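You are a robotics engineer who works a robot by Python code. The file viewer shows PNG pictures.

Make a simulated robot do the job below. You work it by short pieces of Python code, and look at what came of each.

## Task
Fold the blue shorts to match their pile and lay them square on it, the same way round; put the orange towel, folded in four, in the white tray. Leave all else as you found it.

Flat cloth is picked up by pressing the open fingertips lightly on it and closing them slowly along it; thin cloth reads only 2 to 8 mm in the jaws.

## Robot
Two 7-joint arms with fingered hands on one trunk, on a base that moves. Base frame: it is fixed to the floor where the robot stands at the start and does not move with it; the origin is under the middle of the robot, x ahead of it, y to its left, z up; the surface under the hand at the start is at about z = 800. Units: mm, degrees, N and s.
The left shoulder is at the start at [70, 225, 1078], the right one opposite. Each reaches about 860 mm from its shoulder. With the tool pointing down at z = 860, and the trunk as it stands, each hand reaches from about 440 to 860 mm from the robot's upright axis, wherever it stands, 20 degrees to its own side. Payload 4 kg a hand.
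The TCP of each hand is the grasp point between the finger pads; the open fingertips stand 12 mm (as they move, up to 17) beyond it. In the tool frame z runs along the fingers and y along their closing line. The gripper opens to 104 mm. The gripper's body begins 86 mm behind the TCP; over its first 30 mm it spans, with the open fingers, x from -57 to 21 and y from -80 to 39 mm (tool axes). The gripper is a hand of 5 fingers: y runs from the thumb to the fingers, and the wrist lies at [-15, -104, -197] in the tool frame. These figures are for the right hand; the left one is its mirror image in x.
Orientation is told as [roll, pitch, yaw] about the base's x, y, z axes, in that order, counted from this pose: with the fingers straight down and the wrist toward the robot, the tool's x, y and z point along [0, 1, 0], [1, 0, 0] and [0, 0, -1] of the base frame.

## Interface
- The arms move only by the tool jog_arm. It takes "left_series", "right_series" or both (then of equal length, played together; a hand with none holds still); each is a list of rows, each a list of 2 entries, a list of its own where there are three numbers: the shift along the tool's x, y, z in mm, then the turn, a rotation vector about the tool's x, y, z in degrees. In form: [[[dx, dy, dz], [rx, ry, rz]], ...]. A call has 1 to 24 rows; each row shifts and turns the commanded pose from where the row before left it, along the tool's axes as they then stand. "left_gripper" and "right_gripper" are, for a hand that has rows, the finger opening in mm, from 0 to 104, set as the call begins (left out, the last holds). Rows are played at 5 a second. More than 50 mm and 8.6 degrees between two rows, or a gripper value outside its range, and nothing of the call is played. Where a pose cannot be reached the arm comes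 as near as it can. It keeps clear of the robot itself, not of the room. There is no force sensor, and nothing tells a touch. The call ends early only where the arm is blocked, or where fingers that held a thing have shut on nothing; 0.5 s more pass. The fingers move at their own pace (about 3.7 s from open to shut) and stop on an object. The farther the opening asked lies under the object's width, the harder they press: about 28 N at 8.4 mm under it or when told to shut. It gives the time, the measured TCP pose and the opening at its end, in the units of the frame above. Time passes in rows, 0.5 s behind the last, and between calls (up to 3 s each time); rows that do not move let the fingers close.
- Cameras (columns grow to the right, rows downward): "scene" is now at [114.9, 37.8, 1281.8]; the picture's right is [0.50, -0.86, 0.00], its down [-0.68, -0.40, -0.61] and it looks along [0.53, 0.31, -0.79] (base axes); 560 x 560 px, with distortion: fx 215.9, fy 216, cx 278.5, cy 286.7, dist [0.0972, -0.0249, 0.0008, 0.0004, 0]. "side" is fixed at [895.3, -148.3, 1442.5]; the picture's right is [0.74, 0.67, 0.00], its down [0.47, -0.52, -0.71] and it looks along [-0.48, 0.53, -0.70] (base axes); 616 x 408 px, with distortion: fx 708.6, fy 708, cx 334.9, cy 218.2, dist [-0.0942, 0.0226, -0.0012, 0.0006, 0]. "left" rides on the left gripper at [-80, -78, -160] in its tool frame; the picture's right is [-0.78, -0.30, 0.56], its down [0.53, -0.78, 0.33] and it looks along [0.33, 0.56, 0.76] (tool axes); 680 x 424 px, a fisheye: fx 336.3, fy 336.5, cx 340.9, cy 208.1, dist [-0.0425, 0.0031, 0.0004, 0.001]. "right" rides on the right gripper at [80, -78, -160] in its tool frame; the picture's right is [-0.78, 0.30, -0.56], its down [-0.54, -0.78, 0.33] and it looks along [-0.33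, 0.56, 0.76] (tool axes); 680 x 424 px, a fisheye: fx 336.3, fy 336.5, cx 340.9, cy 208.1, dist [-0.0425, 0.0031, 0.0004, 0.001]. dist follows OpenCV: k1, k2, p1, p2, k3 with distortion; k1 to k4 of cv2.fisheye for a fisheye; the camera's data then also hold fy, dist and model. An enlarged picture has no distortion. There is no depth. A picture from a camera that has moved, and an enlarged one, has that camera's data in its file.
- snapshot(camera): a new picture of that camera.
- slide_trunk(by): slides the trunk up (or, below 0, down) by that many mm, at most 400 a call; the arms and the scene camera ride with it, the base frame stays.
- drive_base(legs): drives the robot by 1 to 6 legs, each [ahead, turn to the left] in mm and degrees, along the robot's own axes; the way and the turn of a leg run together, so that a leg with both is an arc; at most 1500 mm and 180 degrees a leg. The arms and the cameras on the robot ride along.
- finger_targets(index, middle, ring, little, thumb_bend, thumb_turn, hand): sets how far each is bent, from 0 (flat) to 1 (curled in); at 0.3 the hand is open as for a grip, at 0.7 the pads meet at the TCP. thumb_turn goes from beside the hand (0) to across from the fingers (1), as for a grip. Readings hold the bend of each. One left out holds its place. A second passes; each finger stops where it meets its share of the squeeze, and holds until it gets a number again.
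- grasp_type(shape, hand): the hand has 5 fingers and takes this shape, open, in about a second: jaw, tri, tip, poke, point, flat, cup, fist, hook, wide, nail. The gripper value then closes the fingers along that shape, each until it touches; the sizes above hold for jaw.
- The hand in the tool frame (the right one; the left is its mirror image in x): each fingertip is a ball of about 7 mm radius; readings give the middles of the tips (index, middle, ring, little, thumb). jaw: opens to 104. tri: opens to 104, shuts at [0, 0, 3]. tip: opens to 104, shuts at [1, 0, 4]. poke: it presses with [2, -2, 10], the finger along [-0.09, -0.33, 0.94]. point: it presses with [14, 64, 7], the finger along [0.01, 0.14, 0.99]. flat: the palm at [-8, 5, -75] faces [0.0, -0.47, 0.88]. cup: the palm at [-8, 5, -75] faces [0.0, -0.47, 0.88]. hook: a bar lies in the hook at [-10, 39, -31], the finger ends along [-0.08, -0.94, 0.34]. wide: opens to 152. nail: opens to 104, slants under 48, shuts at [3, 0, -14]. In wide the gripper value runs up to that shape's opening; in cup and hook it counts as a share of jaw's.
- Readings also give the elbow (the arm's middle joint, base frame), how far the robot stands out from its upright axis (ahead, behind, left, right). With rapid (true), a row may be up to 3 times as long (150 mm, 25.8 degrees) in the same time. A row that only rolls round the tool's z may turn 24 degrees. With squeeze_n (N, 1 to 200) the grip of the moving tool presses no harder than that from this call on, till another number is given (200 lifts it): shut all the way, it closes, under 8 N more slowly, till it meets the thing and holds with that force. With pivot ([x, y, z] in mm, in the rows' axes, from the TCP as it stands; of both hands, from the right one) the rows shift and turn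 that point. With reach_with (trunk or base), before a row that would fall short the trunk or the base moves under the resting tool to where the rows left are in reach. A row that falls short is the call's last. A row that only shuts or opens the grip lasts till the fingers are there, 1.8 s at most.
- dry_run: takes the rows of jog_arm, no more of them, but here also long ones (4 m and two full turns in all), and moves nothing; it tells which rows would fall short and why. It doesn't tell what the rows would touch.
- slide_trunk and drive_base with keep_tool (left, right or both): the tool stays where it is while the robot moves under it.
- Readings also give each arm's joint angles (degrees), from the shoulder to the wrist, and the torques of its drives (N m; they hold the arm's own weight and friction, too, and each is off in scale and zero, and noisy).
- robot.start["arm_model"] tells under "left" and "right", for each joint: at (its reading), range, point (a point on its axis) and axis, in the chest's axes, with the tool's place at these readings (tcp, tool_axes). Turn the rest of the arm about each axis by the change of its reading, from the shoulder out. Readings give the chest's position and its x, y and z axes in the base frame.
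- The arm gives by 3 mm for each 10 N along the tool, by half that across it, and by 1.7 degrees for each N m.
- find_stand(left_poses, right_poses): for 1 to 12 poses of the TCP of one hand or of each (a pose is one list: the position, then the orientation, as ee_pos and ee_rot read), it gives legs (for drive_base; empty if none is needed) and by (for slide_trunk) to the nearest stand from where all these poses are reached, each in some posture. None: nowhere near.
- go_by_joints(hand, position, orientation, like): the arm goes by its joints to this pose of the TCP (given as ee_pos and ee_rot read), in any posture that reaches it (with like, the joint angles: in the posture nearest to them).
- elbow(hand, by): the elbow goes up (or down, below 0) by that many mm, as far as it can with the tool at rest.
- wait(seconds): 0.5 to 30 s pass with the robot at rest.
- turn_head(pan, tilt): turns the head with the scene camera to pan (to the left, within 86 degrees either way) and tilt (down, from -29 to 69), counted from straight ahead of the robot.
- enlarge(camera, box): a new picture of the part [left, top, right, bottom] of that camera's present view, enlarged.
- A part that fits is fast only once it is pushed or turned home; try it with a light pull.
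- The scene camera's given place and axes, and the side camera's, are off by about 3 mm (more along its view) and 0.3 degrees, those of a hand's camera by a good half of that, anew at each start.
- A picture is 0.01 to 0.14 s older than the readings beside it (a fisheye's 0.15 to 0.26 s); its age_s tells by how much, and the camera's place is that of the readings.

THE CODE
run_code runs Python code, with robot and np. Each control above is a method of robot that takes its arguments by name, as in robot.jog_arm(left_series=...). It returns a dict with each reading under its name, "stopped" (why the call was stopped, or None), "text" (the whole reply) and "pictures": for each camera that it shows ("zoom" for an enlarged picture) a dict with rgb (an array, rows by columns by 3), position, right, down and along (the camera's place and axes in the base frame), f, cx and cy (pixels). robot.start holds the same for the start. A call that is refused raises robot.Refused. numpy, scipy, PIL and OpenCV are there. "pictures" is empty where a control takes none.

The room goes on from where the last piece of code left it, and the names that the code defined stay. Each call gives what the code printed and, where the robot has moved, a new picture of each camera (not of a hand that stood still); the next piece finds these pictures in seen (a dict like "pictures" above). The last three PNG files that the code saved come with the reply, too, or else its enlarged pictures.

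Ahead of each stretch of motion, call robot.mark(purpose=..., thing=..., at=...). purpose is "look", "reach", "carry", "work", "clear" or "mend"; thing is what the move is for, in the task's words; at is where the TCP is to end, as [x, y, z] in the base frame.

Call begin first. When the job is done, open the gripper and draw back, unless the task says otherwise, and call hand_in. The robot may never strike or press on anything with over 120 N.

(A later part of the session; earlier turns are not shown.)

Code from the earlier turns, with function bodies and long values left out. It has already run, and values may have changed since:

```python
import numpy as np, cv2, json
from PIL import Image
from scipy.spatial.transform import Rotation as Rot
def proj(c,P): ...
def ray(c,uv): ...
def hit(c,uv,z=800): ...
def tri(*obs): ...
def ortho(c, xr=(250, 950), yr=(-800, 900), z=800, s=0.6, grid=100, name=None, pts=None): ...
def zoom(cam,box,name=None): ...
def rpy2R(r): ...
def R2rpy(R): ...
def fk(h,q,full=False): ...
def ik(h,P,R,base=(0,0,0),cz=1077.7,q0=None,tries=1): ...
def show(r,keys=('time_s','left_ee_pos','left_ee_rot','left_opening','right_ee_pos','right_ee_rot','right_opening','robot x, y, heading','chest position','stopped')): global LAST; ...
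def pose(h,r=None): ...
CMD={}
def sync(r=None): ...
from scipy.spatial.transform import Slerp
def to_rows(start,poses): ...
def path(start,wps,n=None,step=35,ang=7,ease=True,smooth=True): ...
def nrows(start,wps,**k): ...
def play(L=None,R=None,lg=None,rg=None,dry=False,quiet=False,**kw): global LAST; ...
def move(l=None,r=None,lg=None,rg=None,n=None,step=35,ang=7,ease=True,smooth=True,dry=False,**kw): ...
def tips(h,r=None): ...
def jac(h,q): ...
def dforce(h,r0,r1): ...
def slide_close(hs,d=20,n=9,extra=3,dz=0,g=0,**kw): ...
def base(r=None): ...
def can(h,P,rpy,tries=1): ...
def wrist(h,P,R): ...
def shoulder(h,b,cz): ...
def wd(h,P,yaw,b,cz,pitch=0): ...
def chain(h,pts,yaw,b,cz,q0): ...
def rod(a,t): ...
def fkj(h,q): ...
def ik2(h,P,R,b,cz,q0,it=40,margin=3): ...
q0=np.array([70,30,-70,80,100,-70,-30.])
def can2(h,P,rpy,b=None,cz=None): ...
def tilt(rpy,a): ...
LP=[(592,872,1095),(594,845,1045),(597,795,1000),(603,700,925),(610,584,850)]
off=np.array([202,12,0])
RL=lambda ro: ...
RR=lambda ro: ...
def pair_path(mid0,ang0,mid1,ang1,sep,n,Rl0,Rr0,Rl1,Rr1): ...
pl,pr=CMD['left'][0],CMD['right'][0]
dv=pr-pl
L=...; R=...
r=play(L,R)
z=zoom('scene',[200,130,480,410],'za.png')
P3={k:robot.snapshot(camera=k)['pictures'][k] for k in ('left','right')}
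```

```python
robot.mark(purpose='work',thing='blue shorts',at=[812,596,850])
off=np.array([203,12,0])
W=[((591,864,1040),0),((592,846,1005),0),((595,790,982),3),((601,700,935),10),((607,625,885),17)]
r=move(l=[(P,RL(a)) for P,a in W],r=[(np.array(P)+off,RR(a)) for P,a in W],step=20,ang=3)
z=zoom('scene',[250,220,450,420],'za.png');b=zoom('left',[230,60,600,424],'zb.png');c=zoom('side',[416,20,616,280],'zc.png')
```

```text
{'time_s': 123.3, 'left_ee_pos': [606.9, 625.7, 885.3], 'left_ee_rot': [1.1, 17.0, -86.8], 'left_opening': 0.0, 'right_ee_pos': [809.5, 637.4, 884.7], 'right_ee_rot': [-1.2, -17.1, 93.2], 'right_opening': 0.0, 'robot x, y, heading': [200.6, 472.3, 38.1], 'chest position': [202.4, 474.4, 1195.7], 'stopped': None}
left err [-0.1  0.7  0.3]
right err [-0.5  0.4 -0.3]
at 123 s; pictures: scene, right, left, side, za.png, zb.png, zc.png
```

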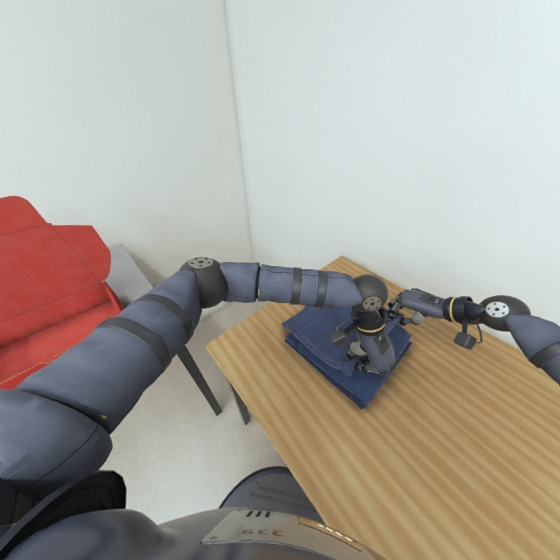

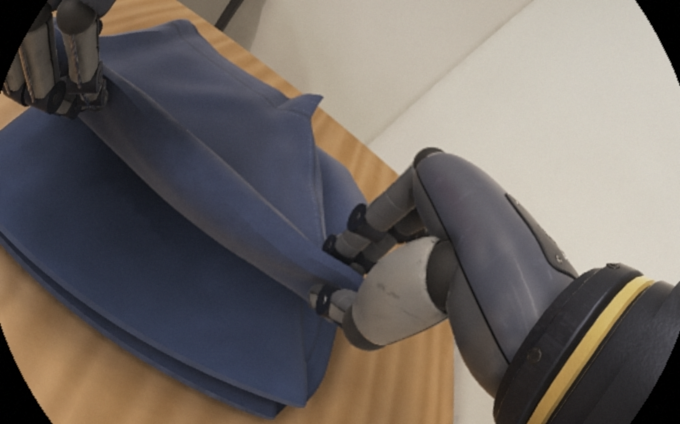

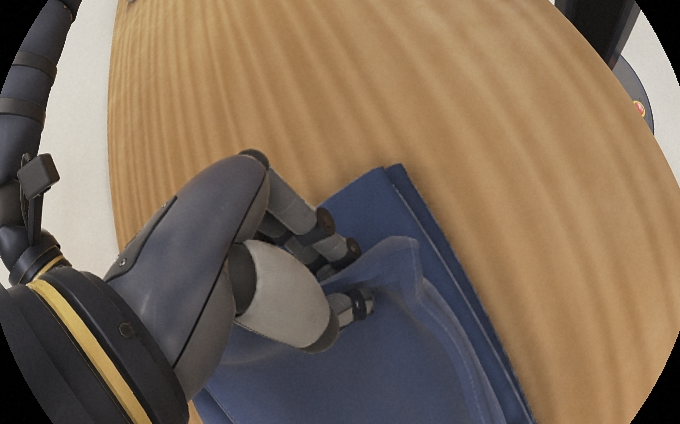

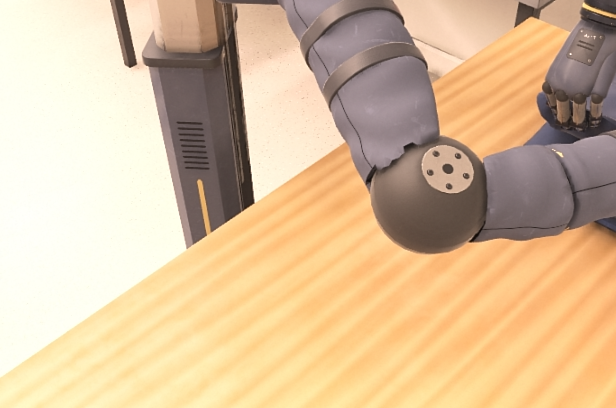

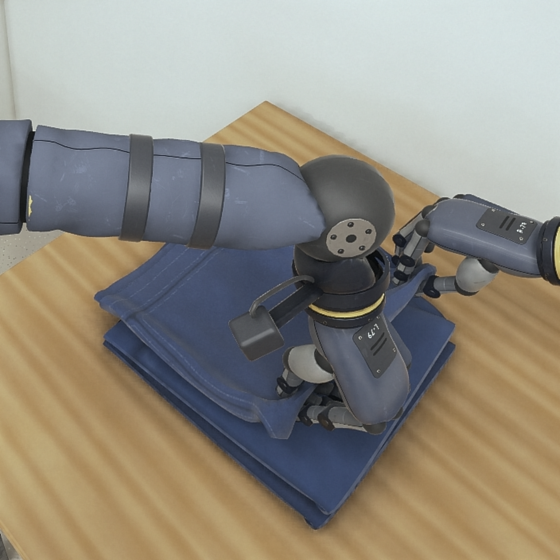

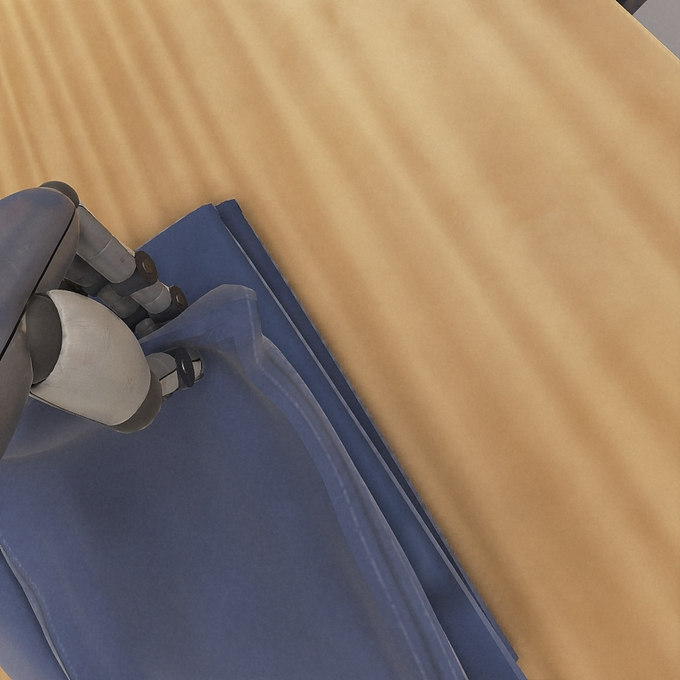

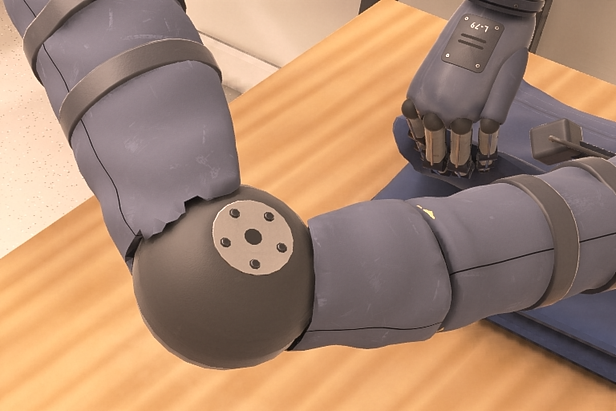

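```python
rc=robot.snapshot(camera='right')['pictures']['right']
print('waist near',tri((z,(96,297)),(rc,(186,20))), hit(z,(96,297),840).round())
print('waist far',hit(rc,(322,95),845).round())
print('fold near end',tri((z,(280,438)),(b,(250,290))))
print('near edge',[hit(b,uv,845).round().tolist() for uv in [(345,440),(410,570),(465,678)]])
print('pile corner',hit(z,(330,517),824).round(),hit(z,(455,325),824).round())
print(LAST['left_elbow'],LAST['right_elbow'])
```

```text
waist near (array([569.5, 853.4, 846.6]), [0.8, 0.8]) [573. 857. 840.]
waist far [759. 919. 845.]
fold near end (array([567.8, 625.5, 883.9]), [4.0, 4.0])
near edge [[568.0, 709.0, 845.0], [570.0, 766.0, 845.0], [571.0, 806.0, 845.0]]
pile corner [576. 558. 824.] [849. 575. 824.]
[387.0, 876.0, 1133.0] [671.0, 213.0, 1063.0]
at 123 s; pictures: none, as the robot has not moved
```

```python
r=move(l=[((609,585,852),RL(22))],r=[((812,594,852),RR(22))],n=6)
robot.mark(purpose='clear',thing='blue shorts',at=[812,520,950])
r=move(l=[((609,581,860),RL(22))],r=[((812,590,860),RR(22))],lg=50,rg=50,n=9)
r=move(l=[((607,570,905),RL(18)),((590,560,960),RL(8))],r=[((810,570,905),RR(18)),((790,500,960),RR(8))],step=25)
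z=zoom('scene',[250,240,450,440],'za.png');c=zoom('side',[416,20,616,280],'zc.png')
```

```text
{'time_s': 125.2, 'left_ee_pos': [608.2, 585.9, 853.1], 'left_ee_rot': [1.4, 22.1, -86.8], 'left_opening': 0.0, 'right_ee_pos': [811.3, 594.8, 854.0], 'right_ee_rot': [-1.6, -22.1, 93.5], 'right_opening': 0.0, 'robot x, y, heading': [200.6, 472.3, 38.1], 'chest position': [202.1, 474.0, 1195.9], 'stopped': None}
left err [-0.8  0.9  1.1]
right err [-0.7  0.8  2. ]
{'time_s': 128.3, 'left_ee_pos': [608.4, 581.1, 860.3], 'left_ee_rot': [1.3, 21.9, -86.9], 'left_opening': 50.7, 'right_ee_pos': [811.9, 590.1, 860.2], 'right_ee_rot': [-1.5, -21.8, 93.4], 'right_opening': 49.8, 'robot x, y, heading': [200.6, 472.3, 38.1], 'chest position': [202.5, 473.6, 1195.8], 'stopped': None}
left err [-0.6  0.1  0.3]
right err [-0.1  0.1  0.2]
{'time_s': 130.4, 'left_ee_pos': [589.1, 559.7, 960.8], 'left_ee_rot': [0.6, 8.0, -86.8], 'left_opening': 50.7, 'right_ee_pos': [789.4, 500.1, 960.6], 'right_ee_rot': [-0.7, -8.2, 92.9], 'right_opening': 49.8, 'robot x, y, heading': [200.6, 472.3, 38.1], 'chest position': [202.2, 473.7, 1196.7], 'stopped': None}
left err [-0.9 -0.3  0.8]
right err [-0.6  0.1  0.6]
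at 130 s; pictures: scene, right, left, side, za.png, zc.png
```

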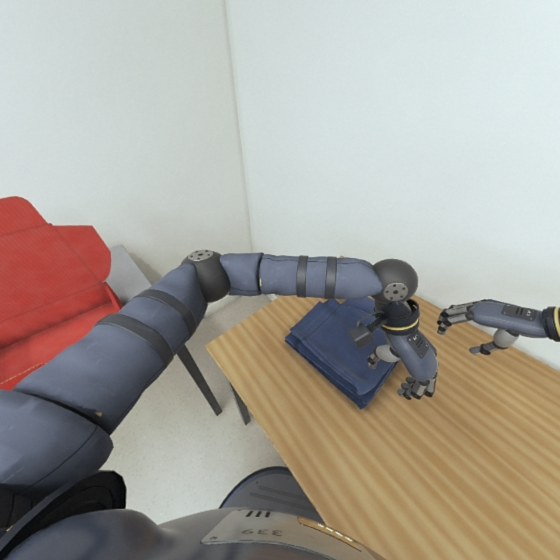

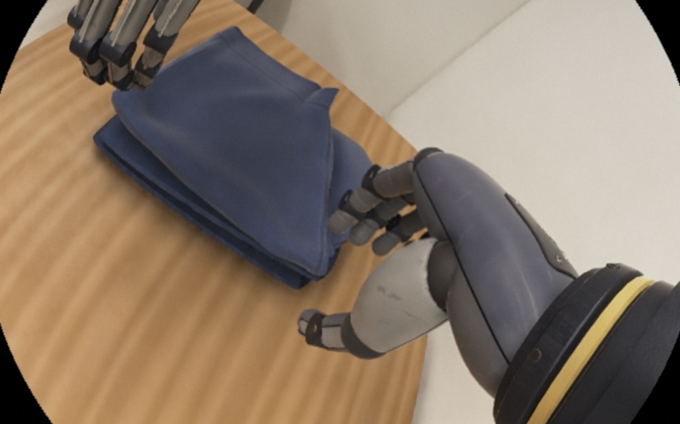

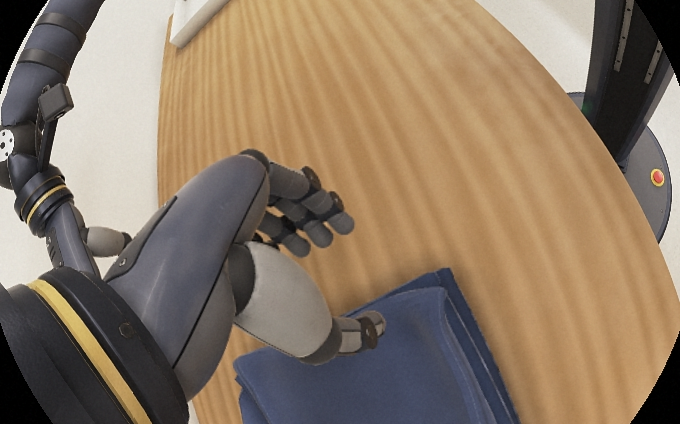

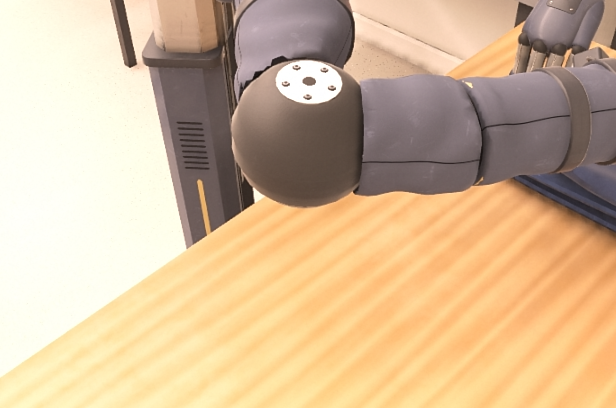

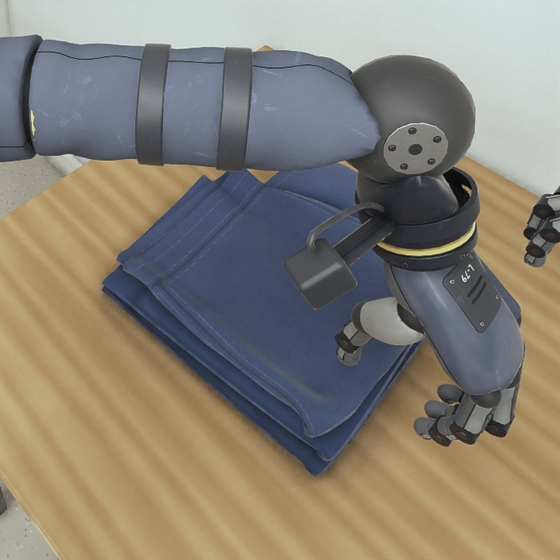

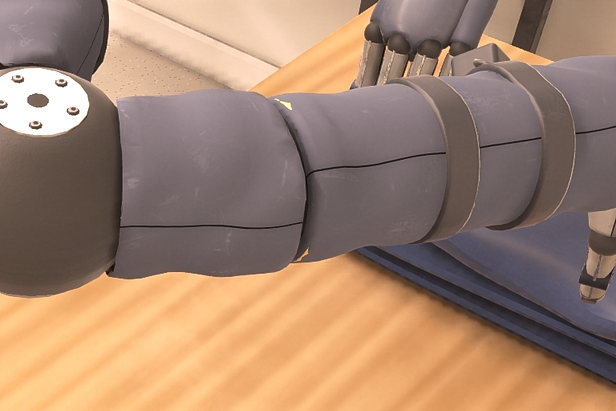

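```python
zr=zoom('right',[80,10,400,310],'zb.png')
sync()
robot.mark(purpose='clear',thing='blue shorts',at=[760,490,1050])
r=move(l=[((530,760,1040),(0,0,-35)),((420,930,1060),(0,0,15))],r=[((770,490,1060),(0,0,48))],step=40,ang=7)
z=zoom('scene',[270,270,430,430],'za.png')
lc=robot.snapshot(camera='left')['pictures']['left']
a=ortho(z,xr=(520,920),yr=(500,900),z=842,s=1.5,grid=50);b=ortho(lc,xr=(520,920),yr=(500,900),z=842,s=1.5,grid=50)
Image.fromarray(np.hstack([a,b])).save('o2.png')
```

```text
{'time_s': 134.5, 'left_ee_pos': [420.8, 931.3, 1060.2], 'left_ee_rot': [0.0, 0.2, 14.8], 'left_opening': 50.7, 'right_ee_pos': [770.3, 491.0, 1061.0], 'right_ee_rot': [-0.1, 0.3, 48.1], 'right_opening': 49.8, 'robot x, y, heading': [200.6, 472.3, 38.1], 'chest position': [202.0, 474.0, 1199.1], 'stopped': None}
left err [0.8 1.3 0.2]
right err [0.3 1.  1. ]
at 134 s; pictures: scene, right, left, side, zb.png, za.png, o2.png
```

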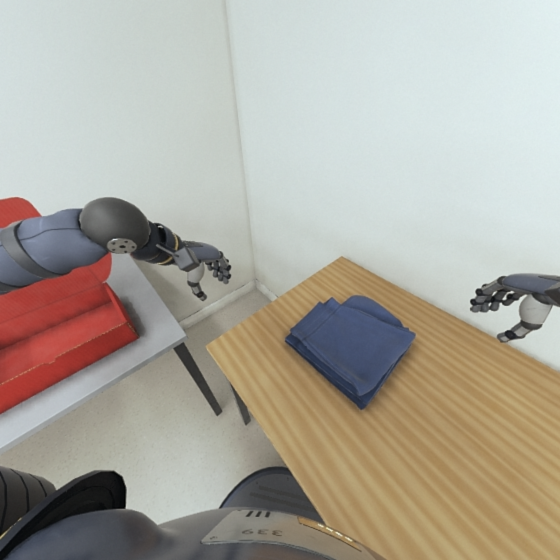

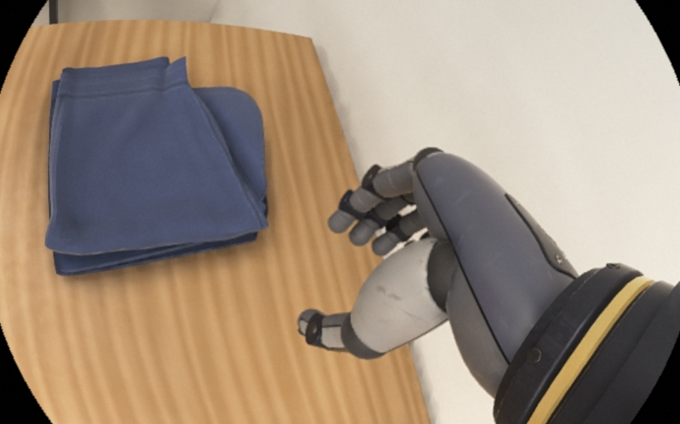

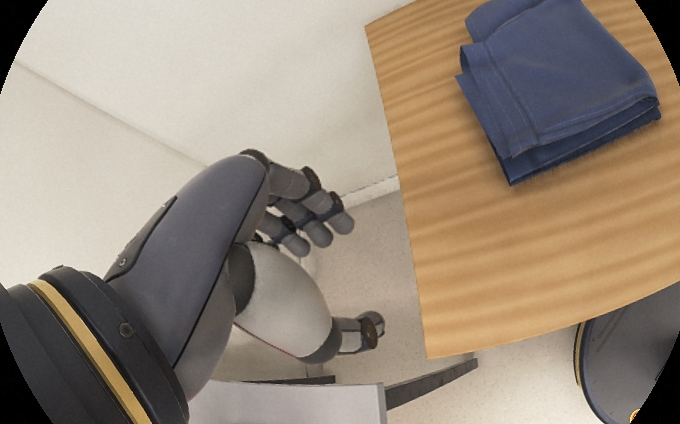

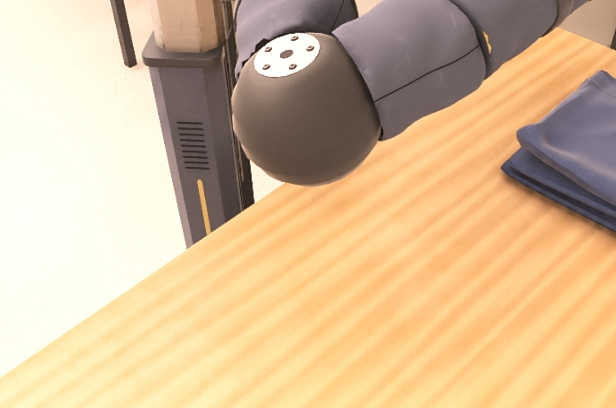

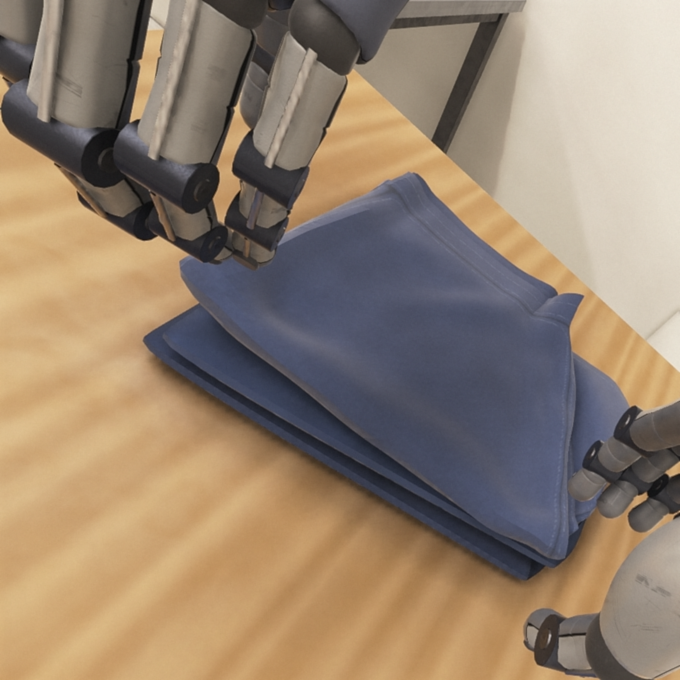

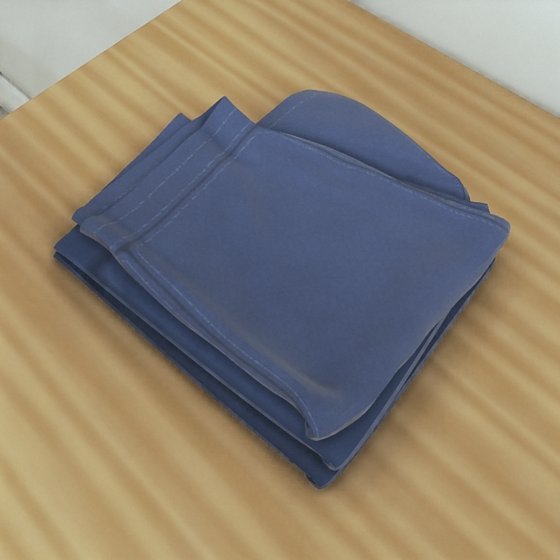

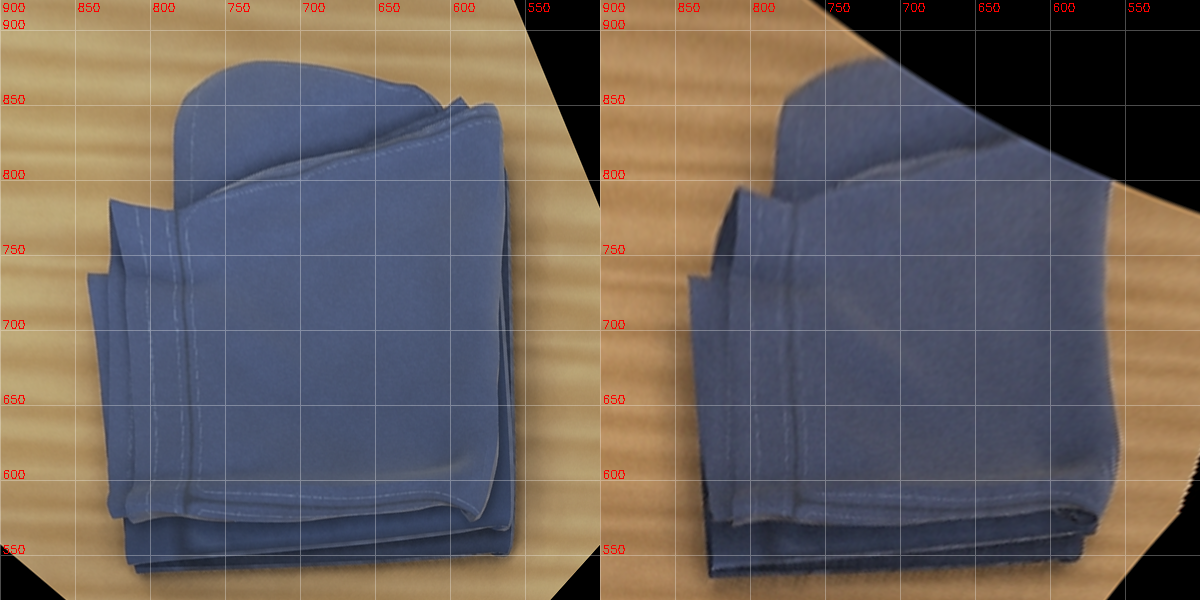

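```python
zr=zoom('right',[30,40,290,290],'za.png')
zl=zoom('left',[440,0,680,200],'zb.png')
zr2=zoom('right',[150,45,290,250],'zc.png')
rc=robot.snapshot(camera='right')['pictures']['right']
print('waist tip',tri((rc,(185,56)),(z,(224,96)),(lc,(461,44))))
print('waist low',tri((rc,(167,57)),(z,(182,113)),(lc,(456,76))))
print('waist near',tri((rc,(62,69)),(z,(73,219)),(lc,(497,155))))
print('fold near',tri((rc,(47,247)),(z,(314,438))))
print('fold far',tri((rc,(265,226)),(z,(507,222))))
```

```text
waist tip (array([754. , 809.6, 881.8]), [2.7, 1.5, 1.3])
waist low (array([734.8, 839.4, 846.1]), [4.0, 1.4, 3.5])
waist near (array([573.9, 826.1, 849.6]), [2.2, 5.3, 4.0])
fold near (array([566.5, 582.4, 860.9]), [0.7, 0.7])
fold far (array([834.4, 570.8, 856.8]), [2.0, 2.0])
at 134 s; pictures: za.png, zb.png, zc.png
```

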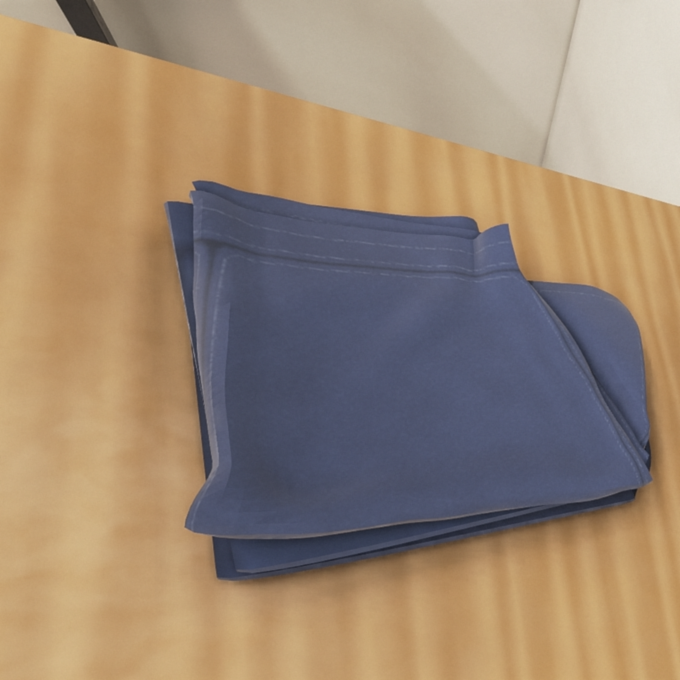

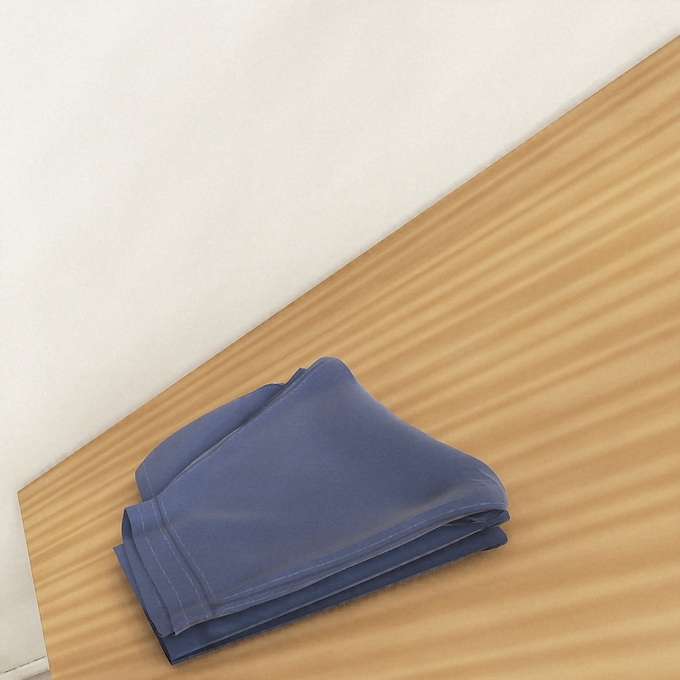

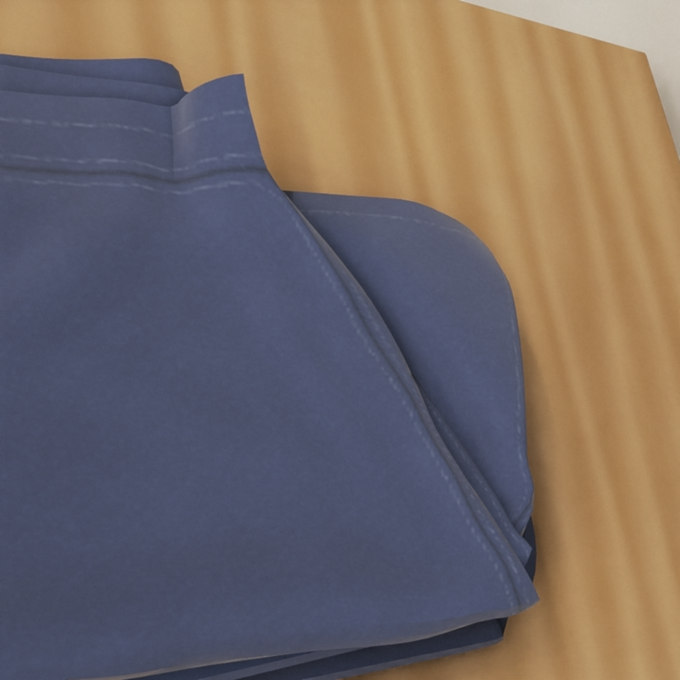

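```python
sync()
robot.mark(purpose='work',thing='blue shorts',at=[772,797,862])
r=move(l=[((650,830,960),(0,0,8)),((726,795,892),(0,0,5))],lg=0,step=35)
r=move(l=[((748,796,874),None),((772,797,862),None)],n=6)
r=move(l=[((790,797,875),None),((740,800,950),None),((600,820,1040),(0,0,15))],step=28,lg=40)
z=zoom('scene',[270,270,430,430],'za.png');zr=zoom('right',[30,40,290,290],'zb.png')
```

```text
{'time_s': 137.7, 'left_ee_pos': [727.1, 794.2, 892.0], 'left_ee_rot': [0.3, -0.1, 5.0], 'left_opening': 0.0, 'right_ee_pos': [770.9, 490.4, 1060.0], 'right_ee_rot': [-0.1, 0.4, 48.1], 'right_opening': 49.8, 'robot x, y, heading': [200.6, 472.3, 38.1], 'chest position': [202.7, 473.5, 1195.3], 'stopped': None}
left err [ 1.1 -0.8  0. ]
{'time_s': 139.4, 'left_ee_pos': [773.0, 796.8, 862.1], 'left_ee_rot': [0.2, 0.0, 5.1], 'left_opening': 0.0, 'right_ee_pos': [770.8, 490.5, 1060.0], 'right_ee_rot': [-0.1, 0.4, 48.1], 'right_opening': 49.8, 'robot x, y, heading': [200.6, 472.3, 38.1], 'chest position': [202.6, 473.6, 1195.3], 'stopped': None}
left err [ 1.  -0.2  0.1]
{'time_s': 142.5, 'left_ee_pos': [600.4, 819.5, 1039.8], 'left_ee_rot': [0.1, -0.4, 14.9], 'left_opening': 35.8, 'right_ee_pos': [770.4, 490.6, 1060.3], 'right_ee_rot': [-0.1, 0.4, 48.1], 'right_opening': 49.8, 'robot x, y, heading': [200.6, 472.3, 38.1], 'chest position': [202.2, 473.8, 1200.2], 'stopped': None}
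left err [ 0.4 -0.5 -0.2]
at 142 s; pictures: scene, left, side, za.png, zb.png
```

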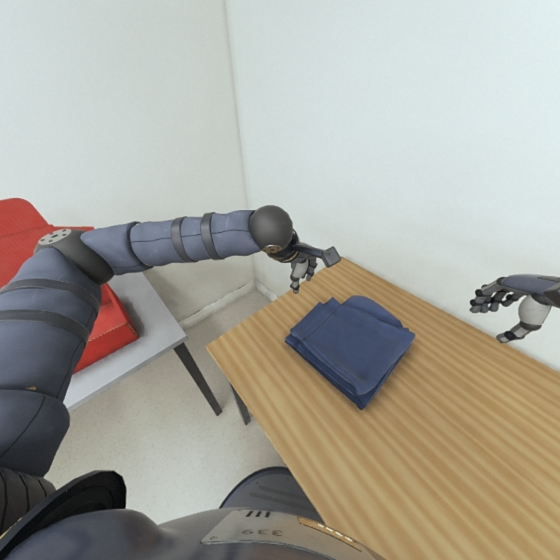

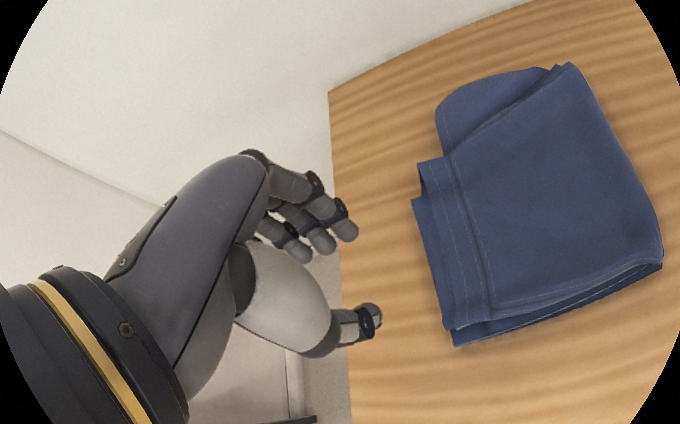

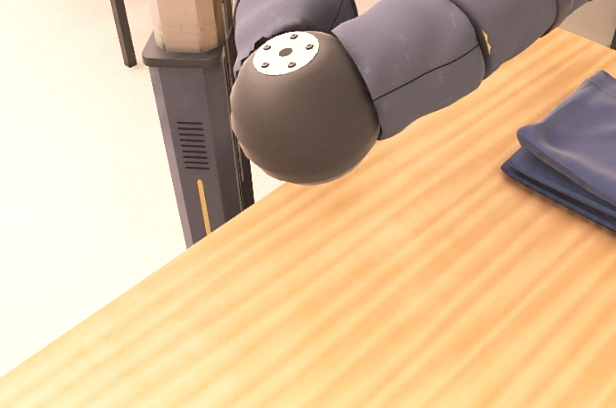

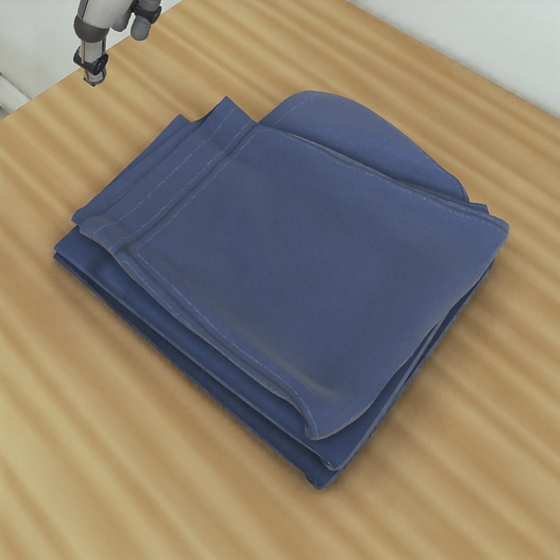

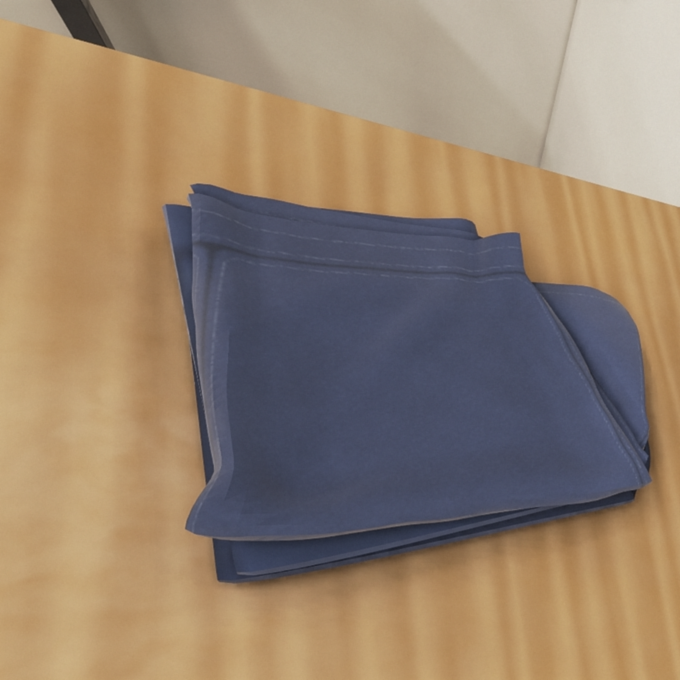

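```python
robot.mark(purpose='reach',thing='orange towel',at=[550,-430,900])
c=LAST['chest position'];dx,dy=c[0]-50,c[1]+70;a=np.degrees(np.arctan2(dy,dx));h0=LAST['robot x, y, heading'][2]
r=robot.drive_base(legs=[[0,a-h0],[-float(np.hypot(dx,dy)),0],[0,-a]]); show(r)
r=robot.turn_head(pan=-12,tilt=47); show(r); sync(r)
```

```text
{'time_s': 150.7, 'left_ee_pos': [567.0, -63.8, 1039.7], 'left_ee_rot': [0.2, -0.2, -24.5], 'left_opening': 35.8, 'right_ee_pos': [490.3, -425.7, 1060.2], 'right_ee_rot': [-0.1, 0.4, 8.8], 'right_opening': 49.8, 'robot x, y, heading': [38.3, -79.3, -1.4], 'chest position': [39.9, -78.4, 1200.2], 'stopped': None}
{'time_s': 152.0, 'left_ee_pos': [566.9, -63.6, 1039.7], 'left_ee_rot': [0.1, -0.2, -24.4], 'left_opening': 35.8, 'right_ee_pos': [490.5, -425.6, 1060.1], 'right_ee_rot': [-0.1, 0.4, 8.8], 'right_opening': 49.8, 'robot x, y, heading': [38.3, -79.3, -1.3], 'chest position': [39.8, -78.7, 1200.2], 'stopped': None}
at 152 s; pictures: scene, right, left, side
```

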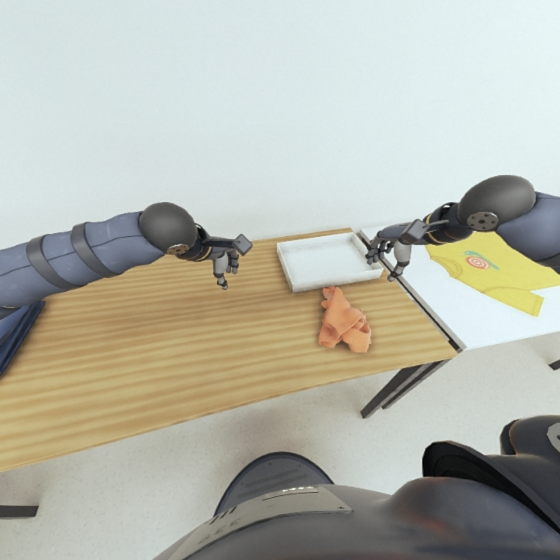

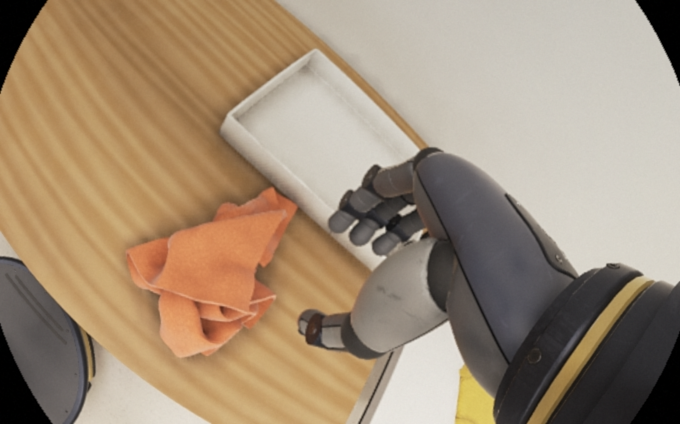

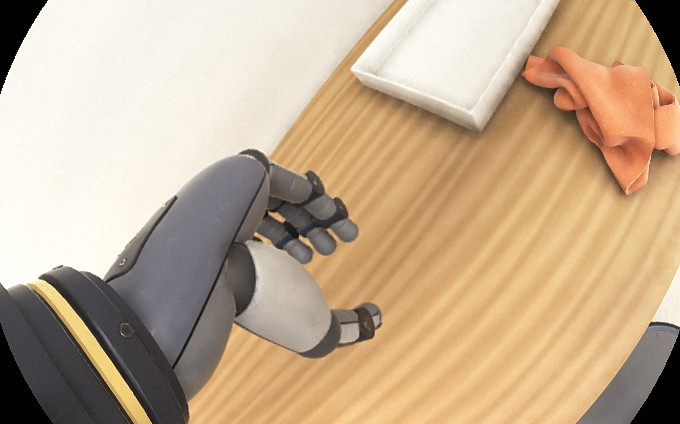

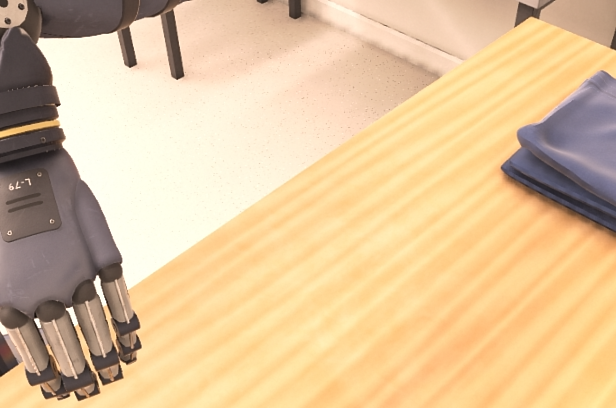

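```python
P4=dict(seen)
zr=zoom('right',[115,175,310,370],'za.png')
zl=zoom('left',[510,30,680,200],'zb.png')
zs=zoom('scene',[305,278,385,358],'zc.png')
print('tray near-left top',tri((P4['right'],(228,113)),(P4['left'],(478,113)),(P4['scene'],(293,284))))
print('tray far-left top',tri((P4['right'],(315,49)),(P4['left'],(351,68)),(P4['scene'],(276,243))))
print('tray near-left bottom',tri((P4['right'],(220,132)),(P4['left'],(479,131)),(P4['scene'],(294,293))))
for uv in [(293,284),(276,243),(355,232),(383,270)]: print(hit(P4['scene'],uv,850).round())
```

```text
tray near-left top (array([ 668.2, -269.6,  861.7]), [5.4, 5.4, 1.7])
tray far-left top (array([ 933.3, -270.7,  850.5]), [1.2, 3.2, 4.2])
tray near-left bottom (array([ 678.3, -273. ,  804.5]), [3.3, 2.5, 4.8])
[ 679. -272.  850.]
[ 935. -267.  850.]
[ 931. -635.  850.]
[ 672. -619.  850.]
at 152 s; pictures: za.png, zb.png, zc.png
```

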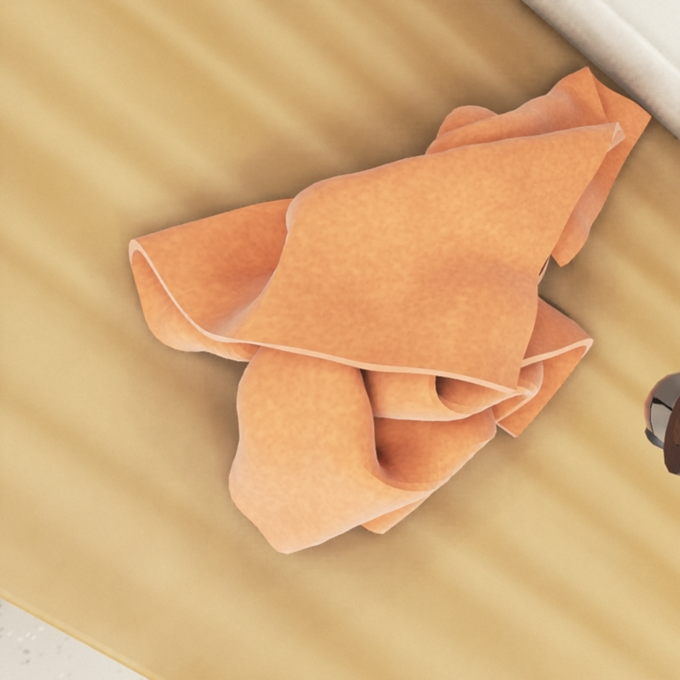

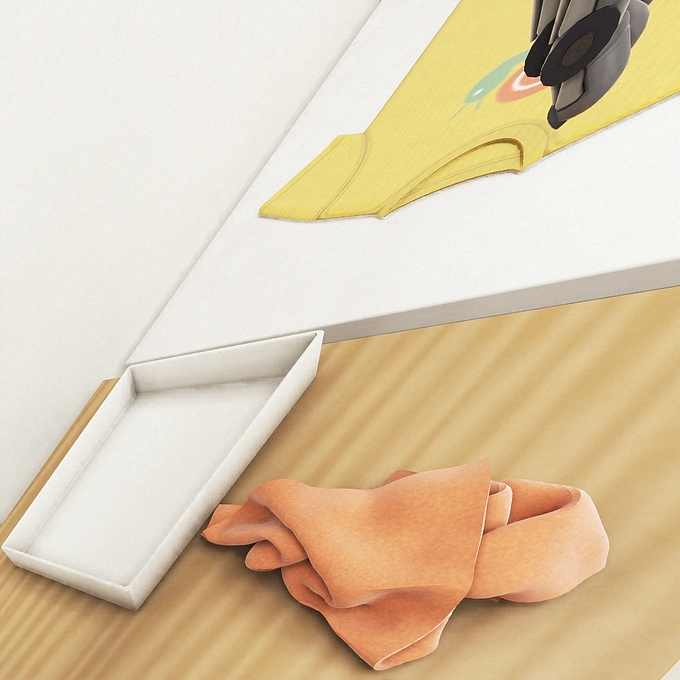

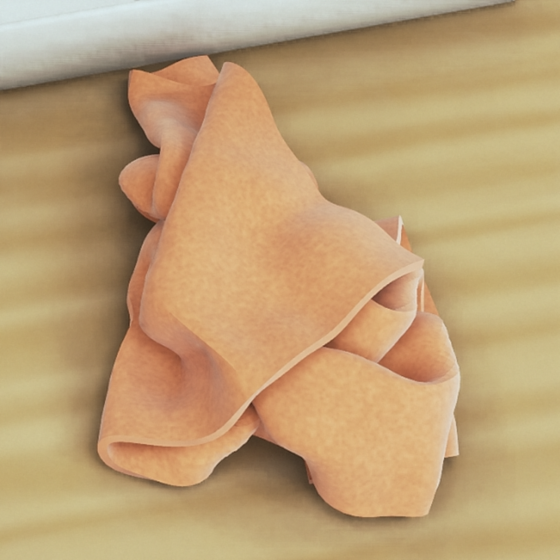

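```python
z1=zoom('right',[215,270,290,345],'za.png')
z2=zoom('left',[590,40,680,130],'zb.png')
z3=zoom('right',[235,180,310,275],'zc.png')
print('tip',tri((zr,(517,391)),(zl,(488,459)),(zs,(422,261))))
print('edge fold',tri((zr,(132,245)),(zl,(375,668)),(zs,(101,440))))
print('far tip',tri((zr,(620,124)),(zs,(229,63))))
print('right tip',tri((zr,(591,340)),(zs,(400,217))))
print('edge mid',tri((zr,(222,338)),(zs,(252,402))))
```

```text
tip (array([ 485.4, -442.8,  867. ]), [1.9, 2.7, 1.8])
edge fold (array([ 458.8, -290.5,  817.6]), [1.6, 4.0, 3.2])
far tip (array([ 624. , -414.2,  857.1]), [0.0, 0.0])
right tip (array([ 536.9, -471.6,  825.1]), [1.0, 1.0])
edge mid (array([ 443.5, -343.9,  860.6]), [0.8, 0.8])
at 152 s; pictures: za.png, zb.png, zc.png
```

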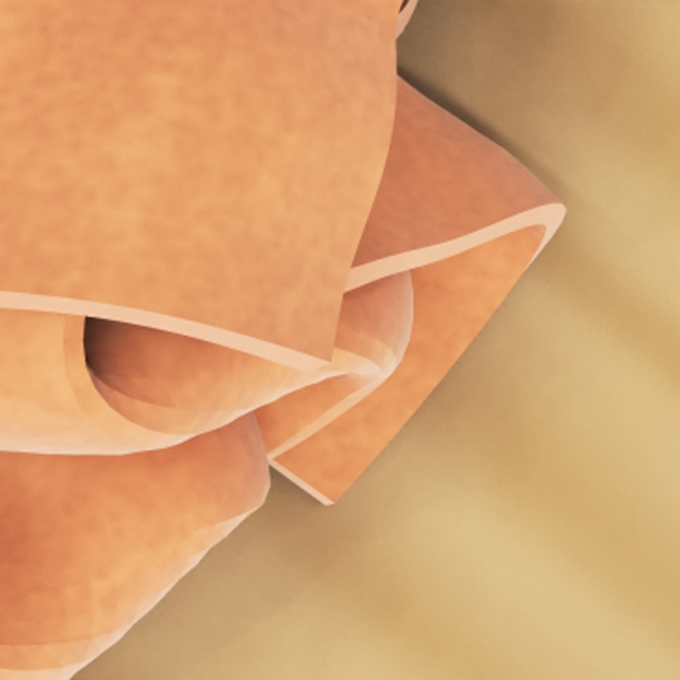

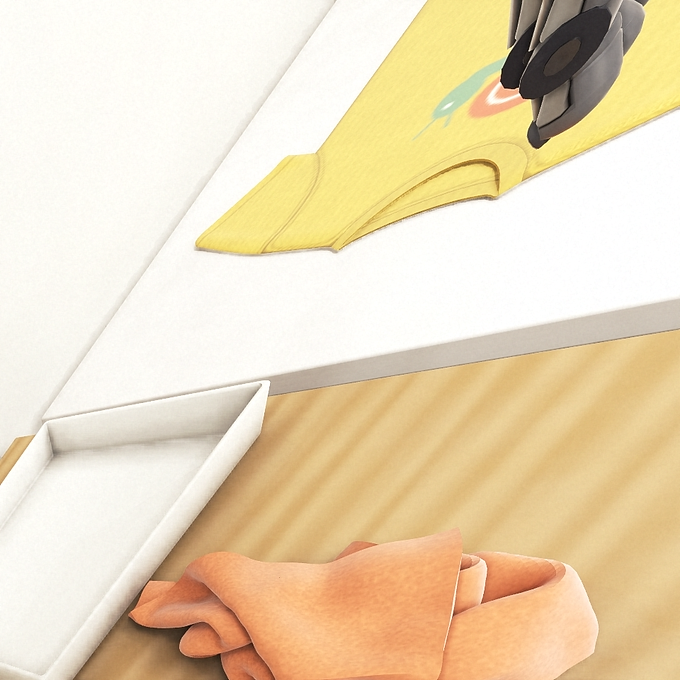

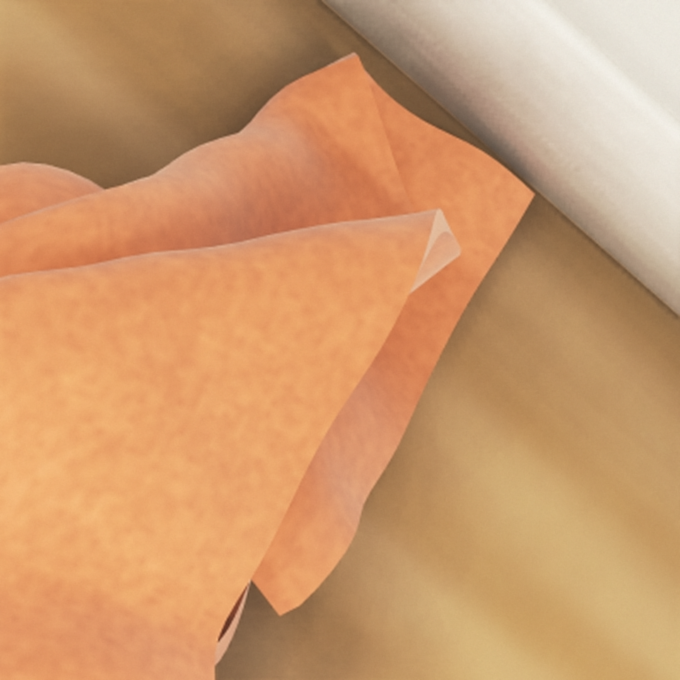

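```python
print('rim',tri((zr,(438,378)),(zs,(371,298))),tri((zr,(445,418)),(zs,(414,316))),tri((zr,(376,416)),(zs,(378,360))),tri((zr,(495,430)),(zs,(438,316))))
robot.mark(purpose='reach',thing='orange towel',at=[492,-432,866])
Rg=rpy2R([0,-25,50]);G=np.array([492,-432,866.])
r=move(r=[((465,-465,960),rpy2R([0,-15,35])),(G-Rg[:,2]*50,Rg)],rg=34,step=30,ang=6)
print(tips('right'))
z1=zoom('right',[230,200,400,370],'za.png');zs=zoom('scene',[320,285,400,365],'zc.png')
```

```text
rim (array([ 474.7, -413.9,  864.8]), [1.6, 1.6]) (array([ 463.1, -426.5,  864.9]), [0.3, 0.3]) (array([ 451. , -405.5,  857.3]), [0.1, 0.1]) (array([ 474.9, -452.8,  838.5]), [0.4, 0.4])
{'time_s': 154.7, 'left_ee_pos': [566.7, -63.5, 1039.8], 'left_ee_rot': [0.2, -0.3, -24.4], 'left_opening': 35.8, 'right_ee_pos': [478.5, -448.2, 911.1], 'right_ee_rot': [0.1, -24.6, 49.8], 'right_opening': 32.9, 'robot x, y, heading': [38.3, -79.3, -1.3], 'chest position': [39.6, -78.6, 1200.2], 'stopped': None}
right err [ 0.1 -0.  -0.2]
[[ 489.9 -425.4  917.3]
 [ 502.9 -436.1  917.3]
 [ 513.4 -448.7  921.2]
 [ 523.  -460.9  932. ]
 [ 464.3 -464.8  897.5]]
at 155 s; pictures: scene, right, side, za.png, zc.png
```

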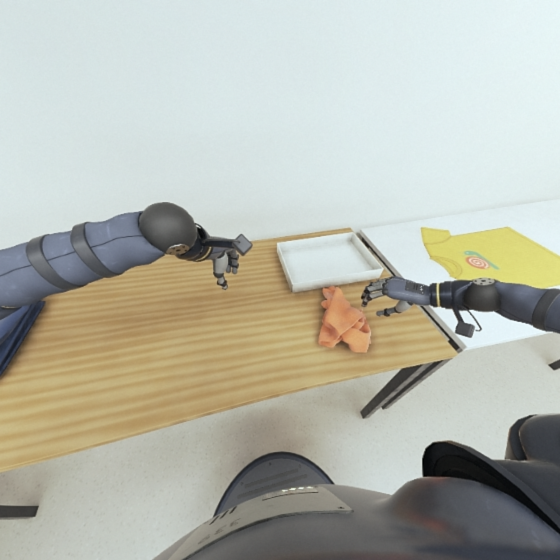

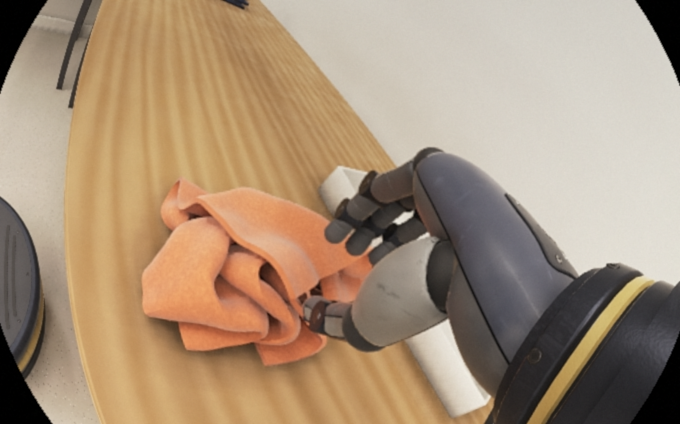

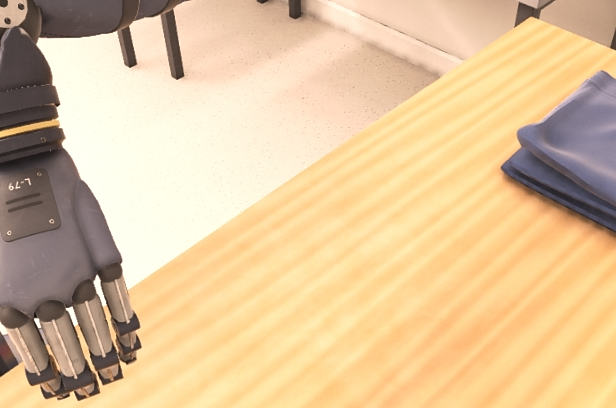

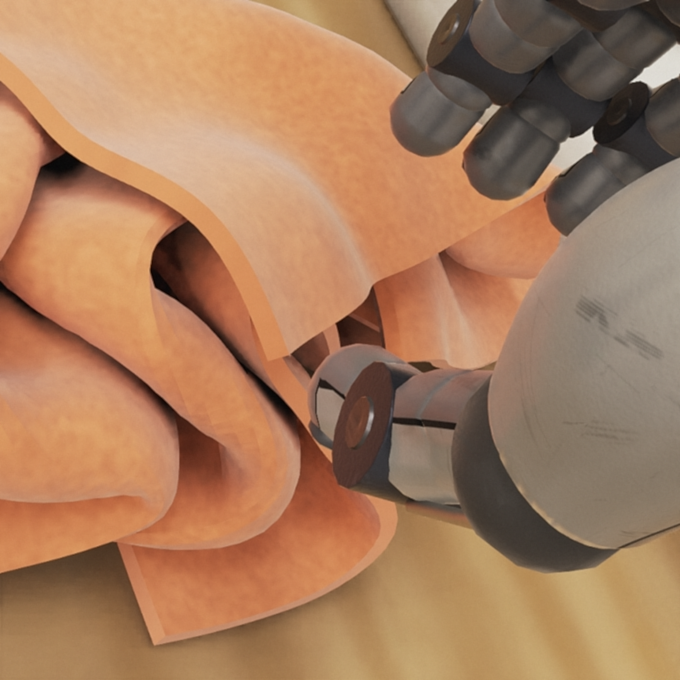

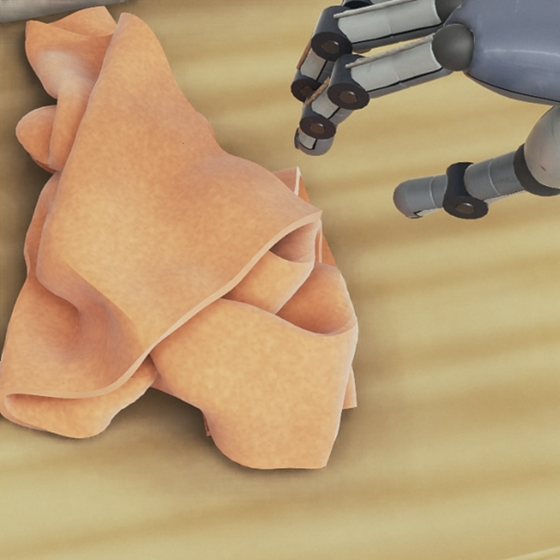

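```python
za=zoom('right',[230,200,400,370])
print('tip',tri((z1,(283,357)),(zr,(517,388)),(zs,(320,211))))
print('arch',tri((z1,(185,222)),(zr,(440,376))))
print('hump e2',tri((z1,(372,283)),(zr,(537,283))))
print('under fold nose',tri((z1,(296,440)),(zr,(541,380))))
print('under rim',tri((z1,(152,285)),(zr,(437,398))))
print('cornerB',tri((z1,(156,644)),(zr,(516,436))))
```

```text
tip (array([ 488. , -443.9,  864.5]), [1.2, 0.7, 1.2])
arch (array([ 473.9, -414.8,  868.6]), [0.3, 0.3])
hump e2 (array([ 532.5, -427.6,  853.3]), [0.1, 0.1])
under fold nose (array([ 500.1, -455.1,  845.6]), [1.5, 1.5])
under rim (array([ 469.1, -421.2,  858.3]), [0.9, 0.9])
cornerB (array([ 484.6, -472.7,  800.5]), [0.4, 0.4])
at 155 s; pictures: 183_zoom.png
```

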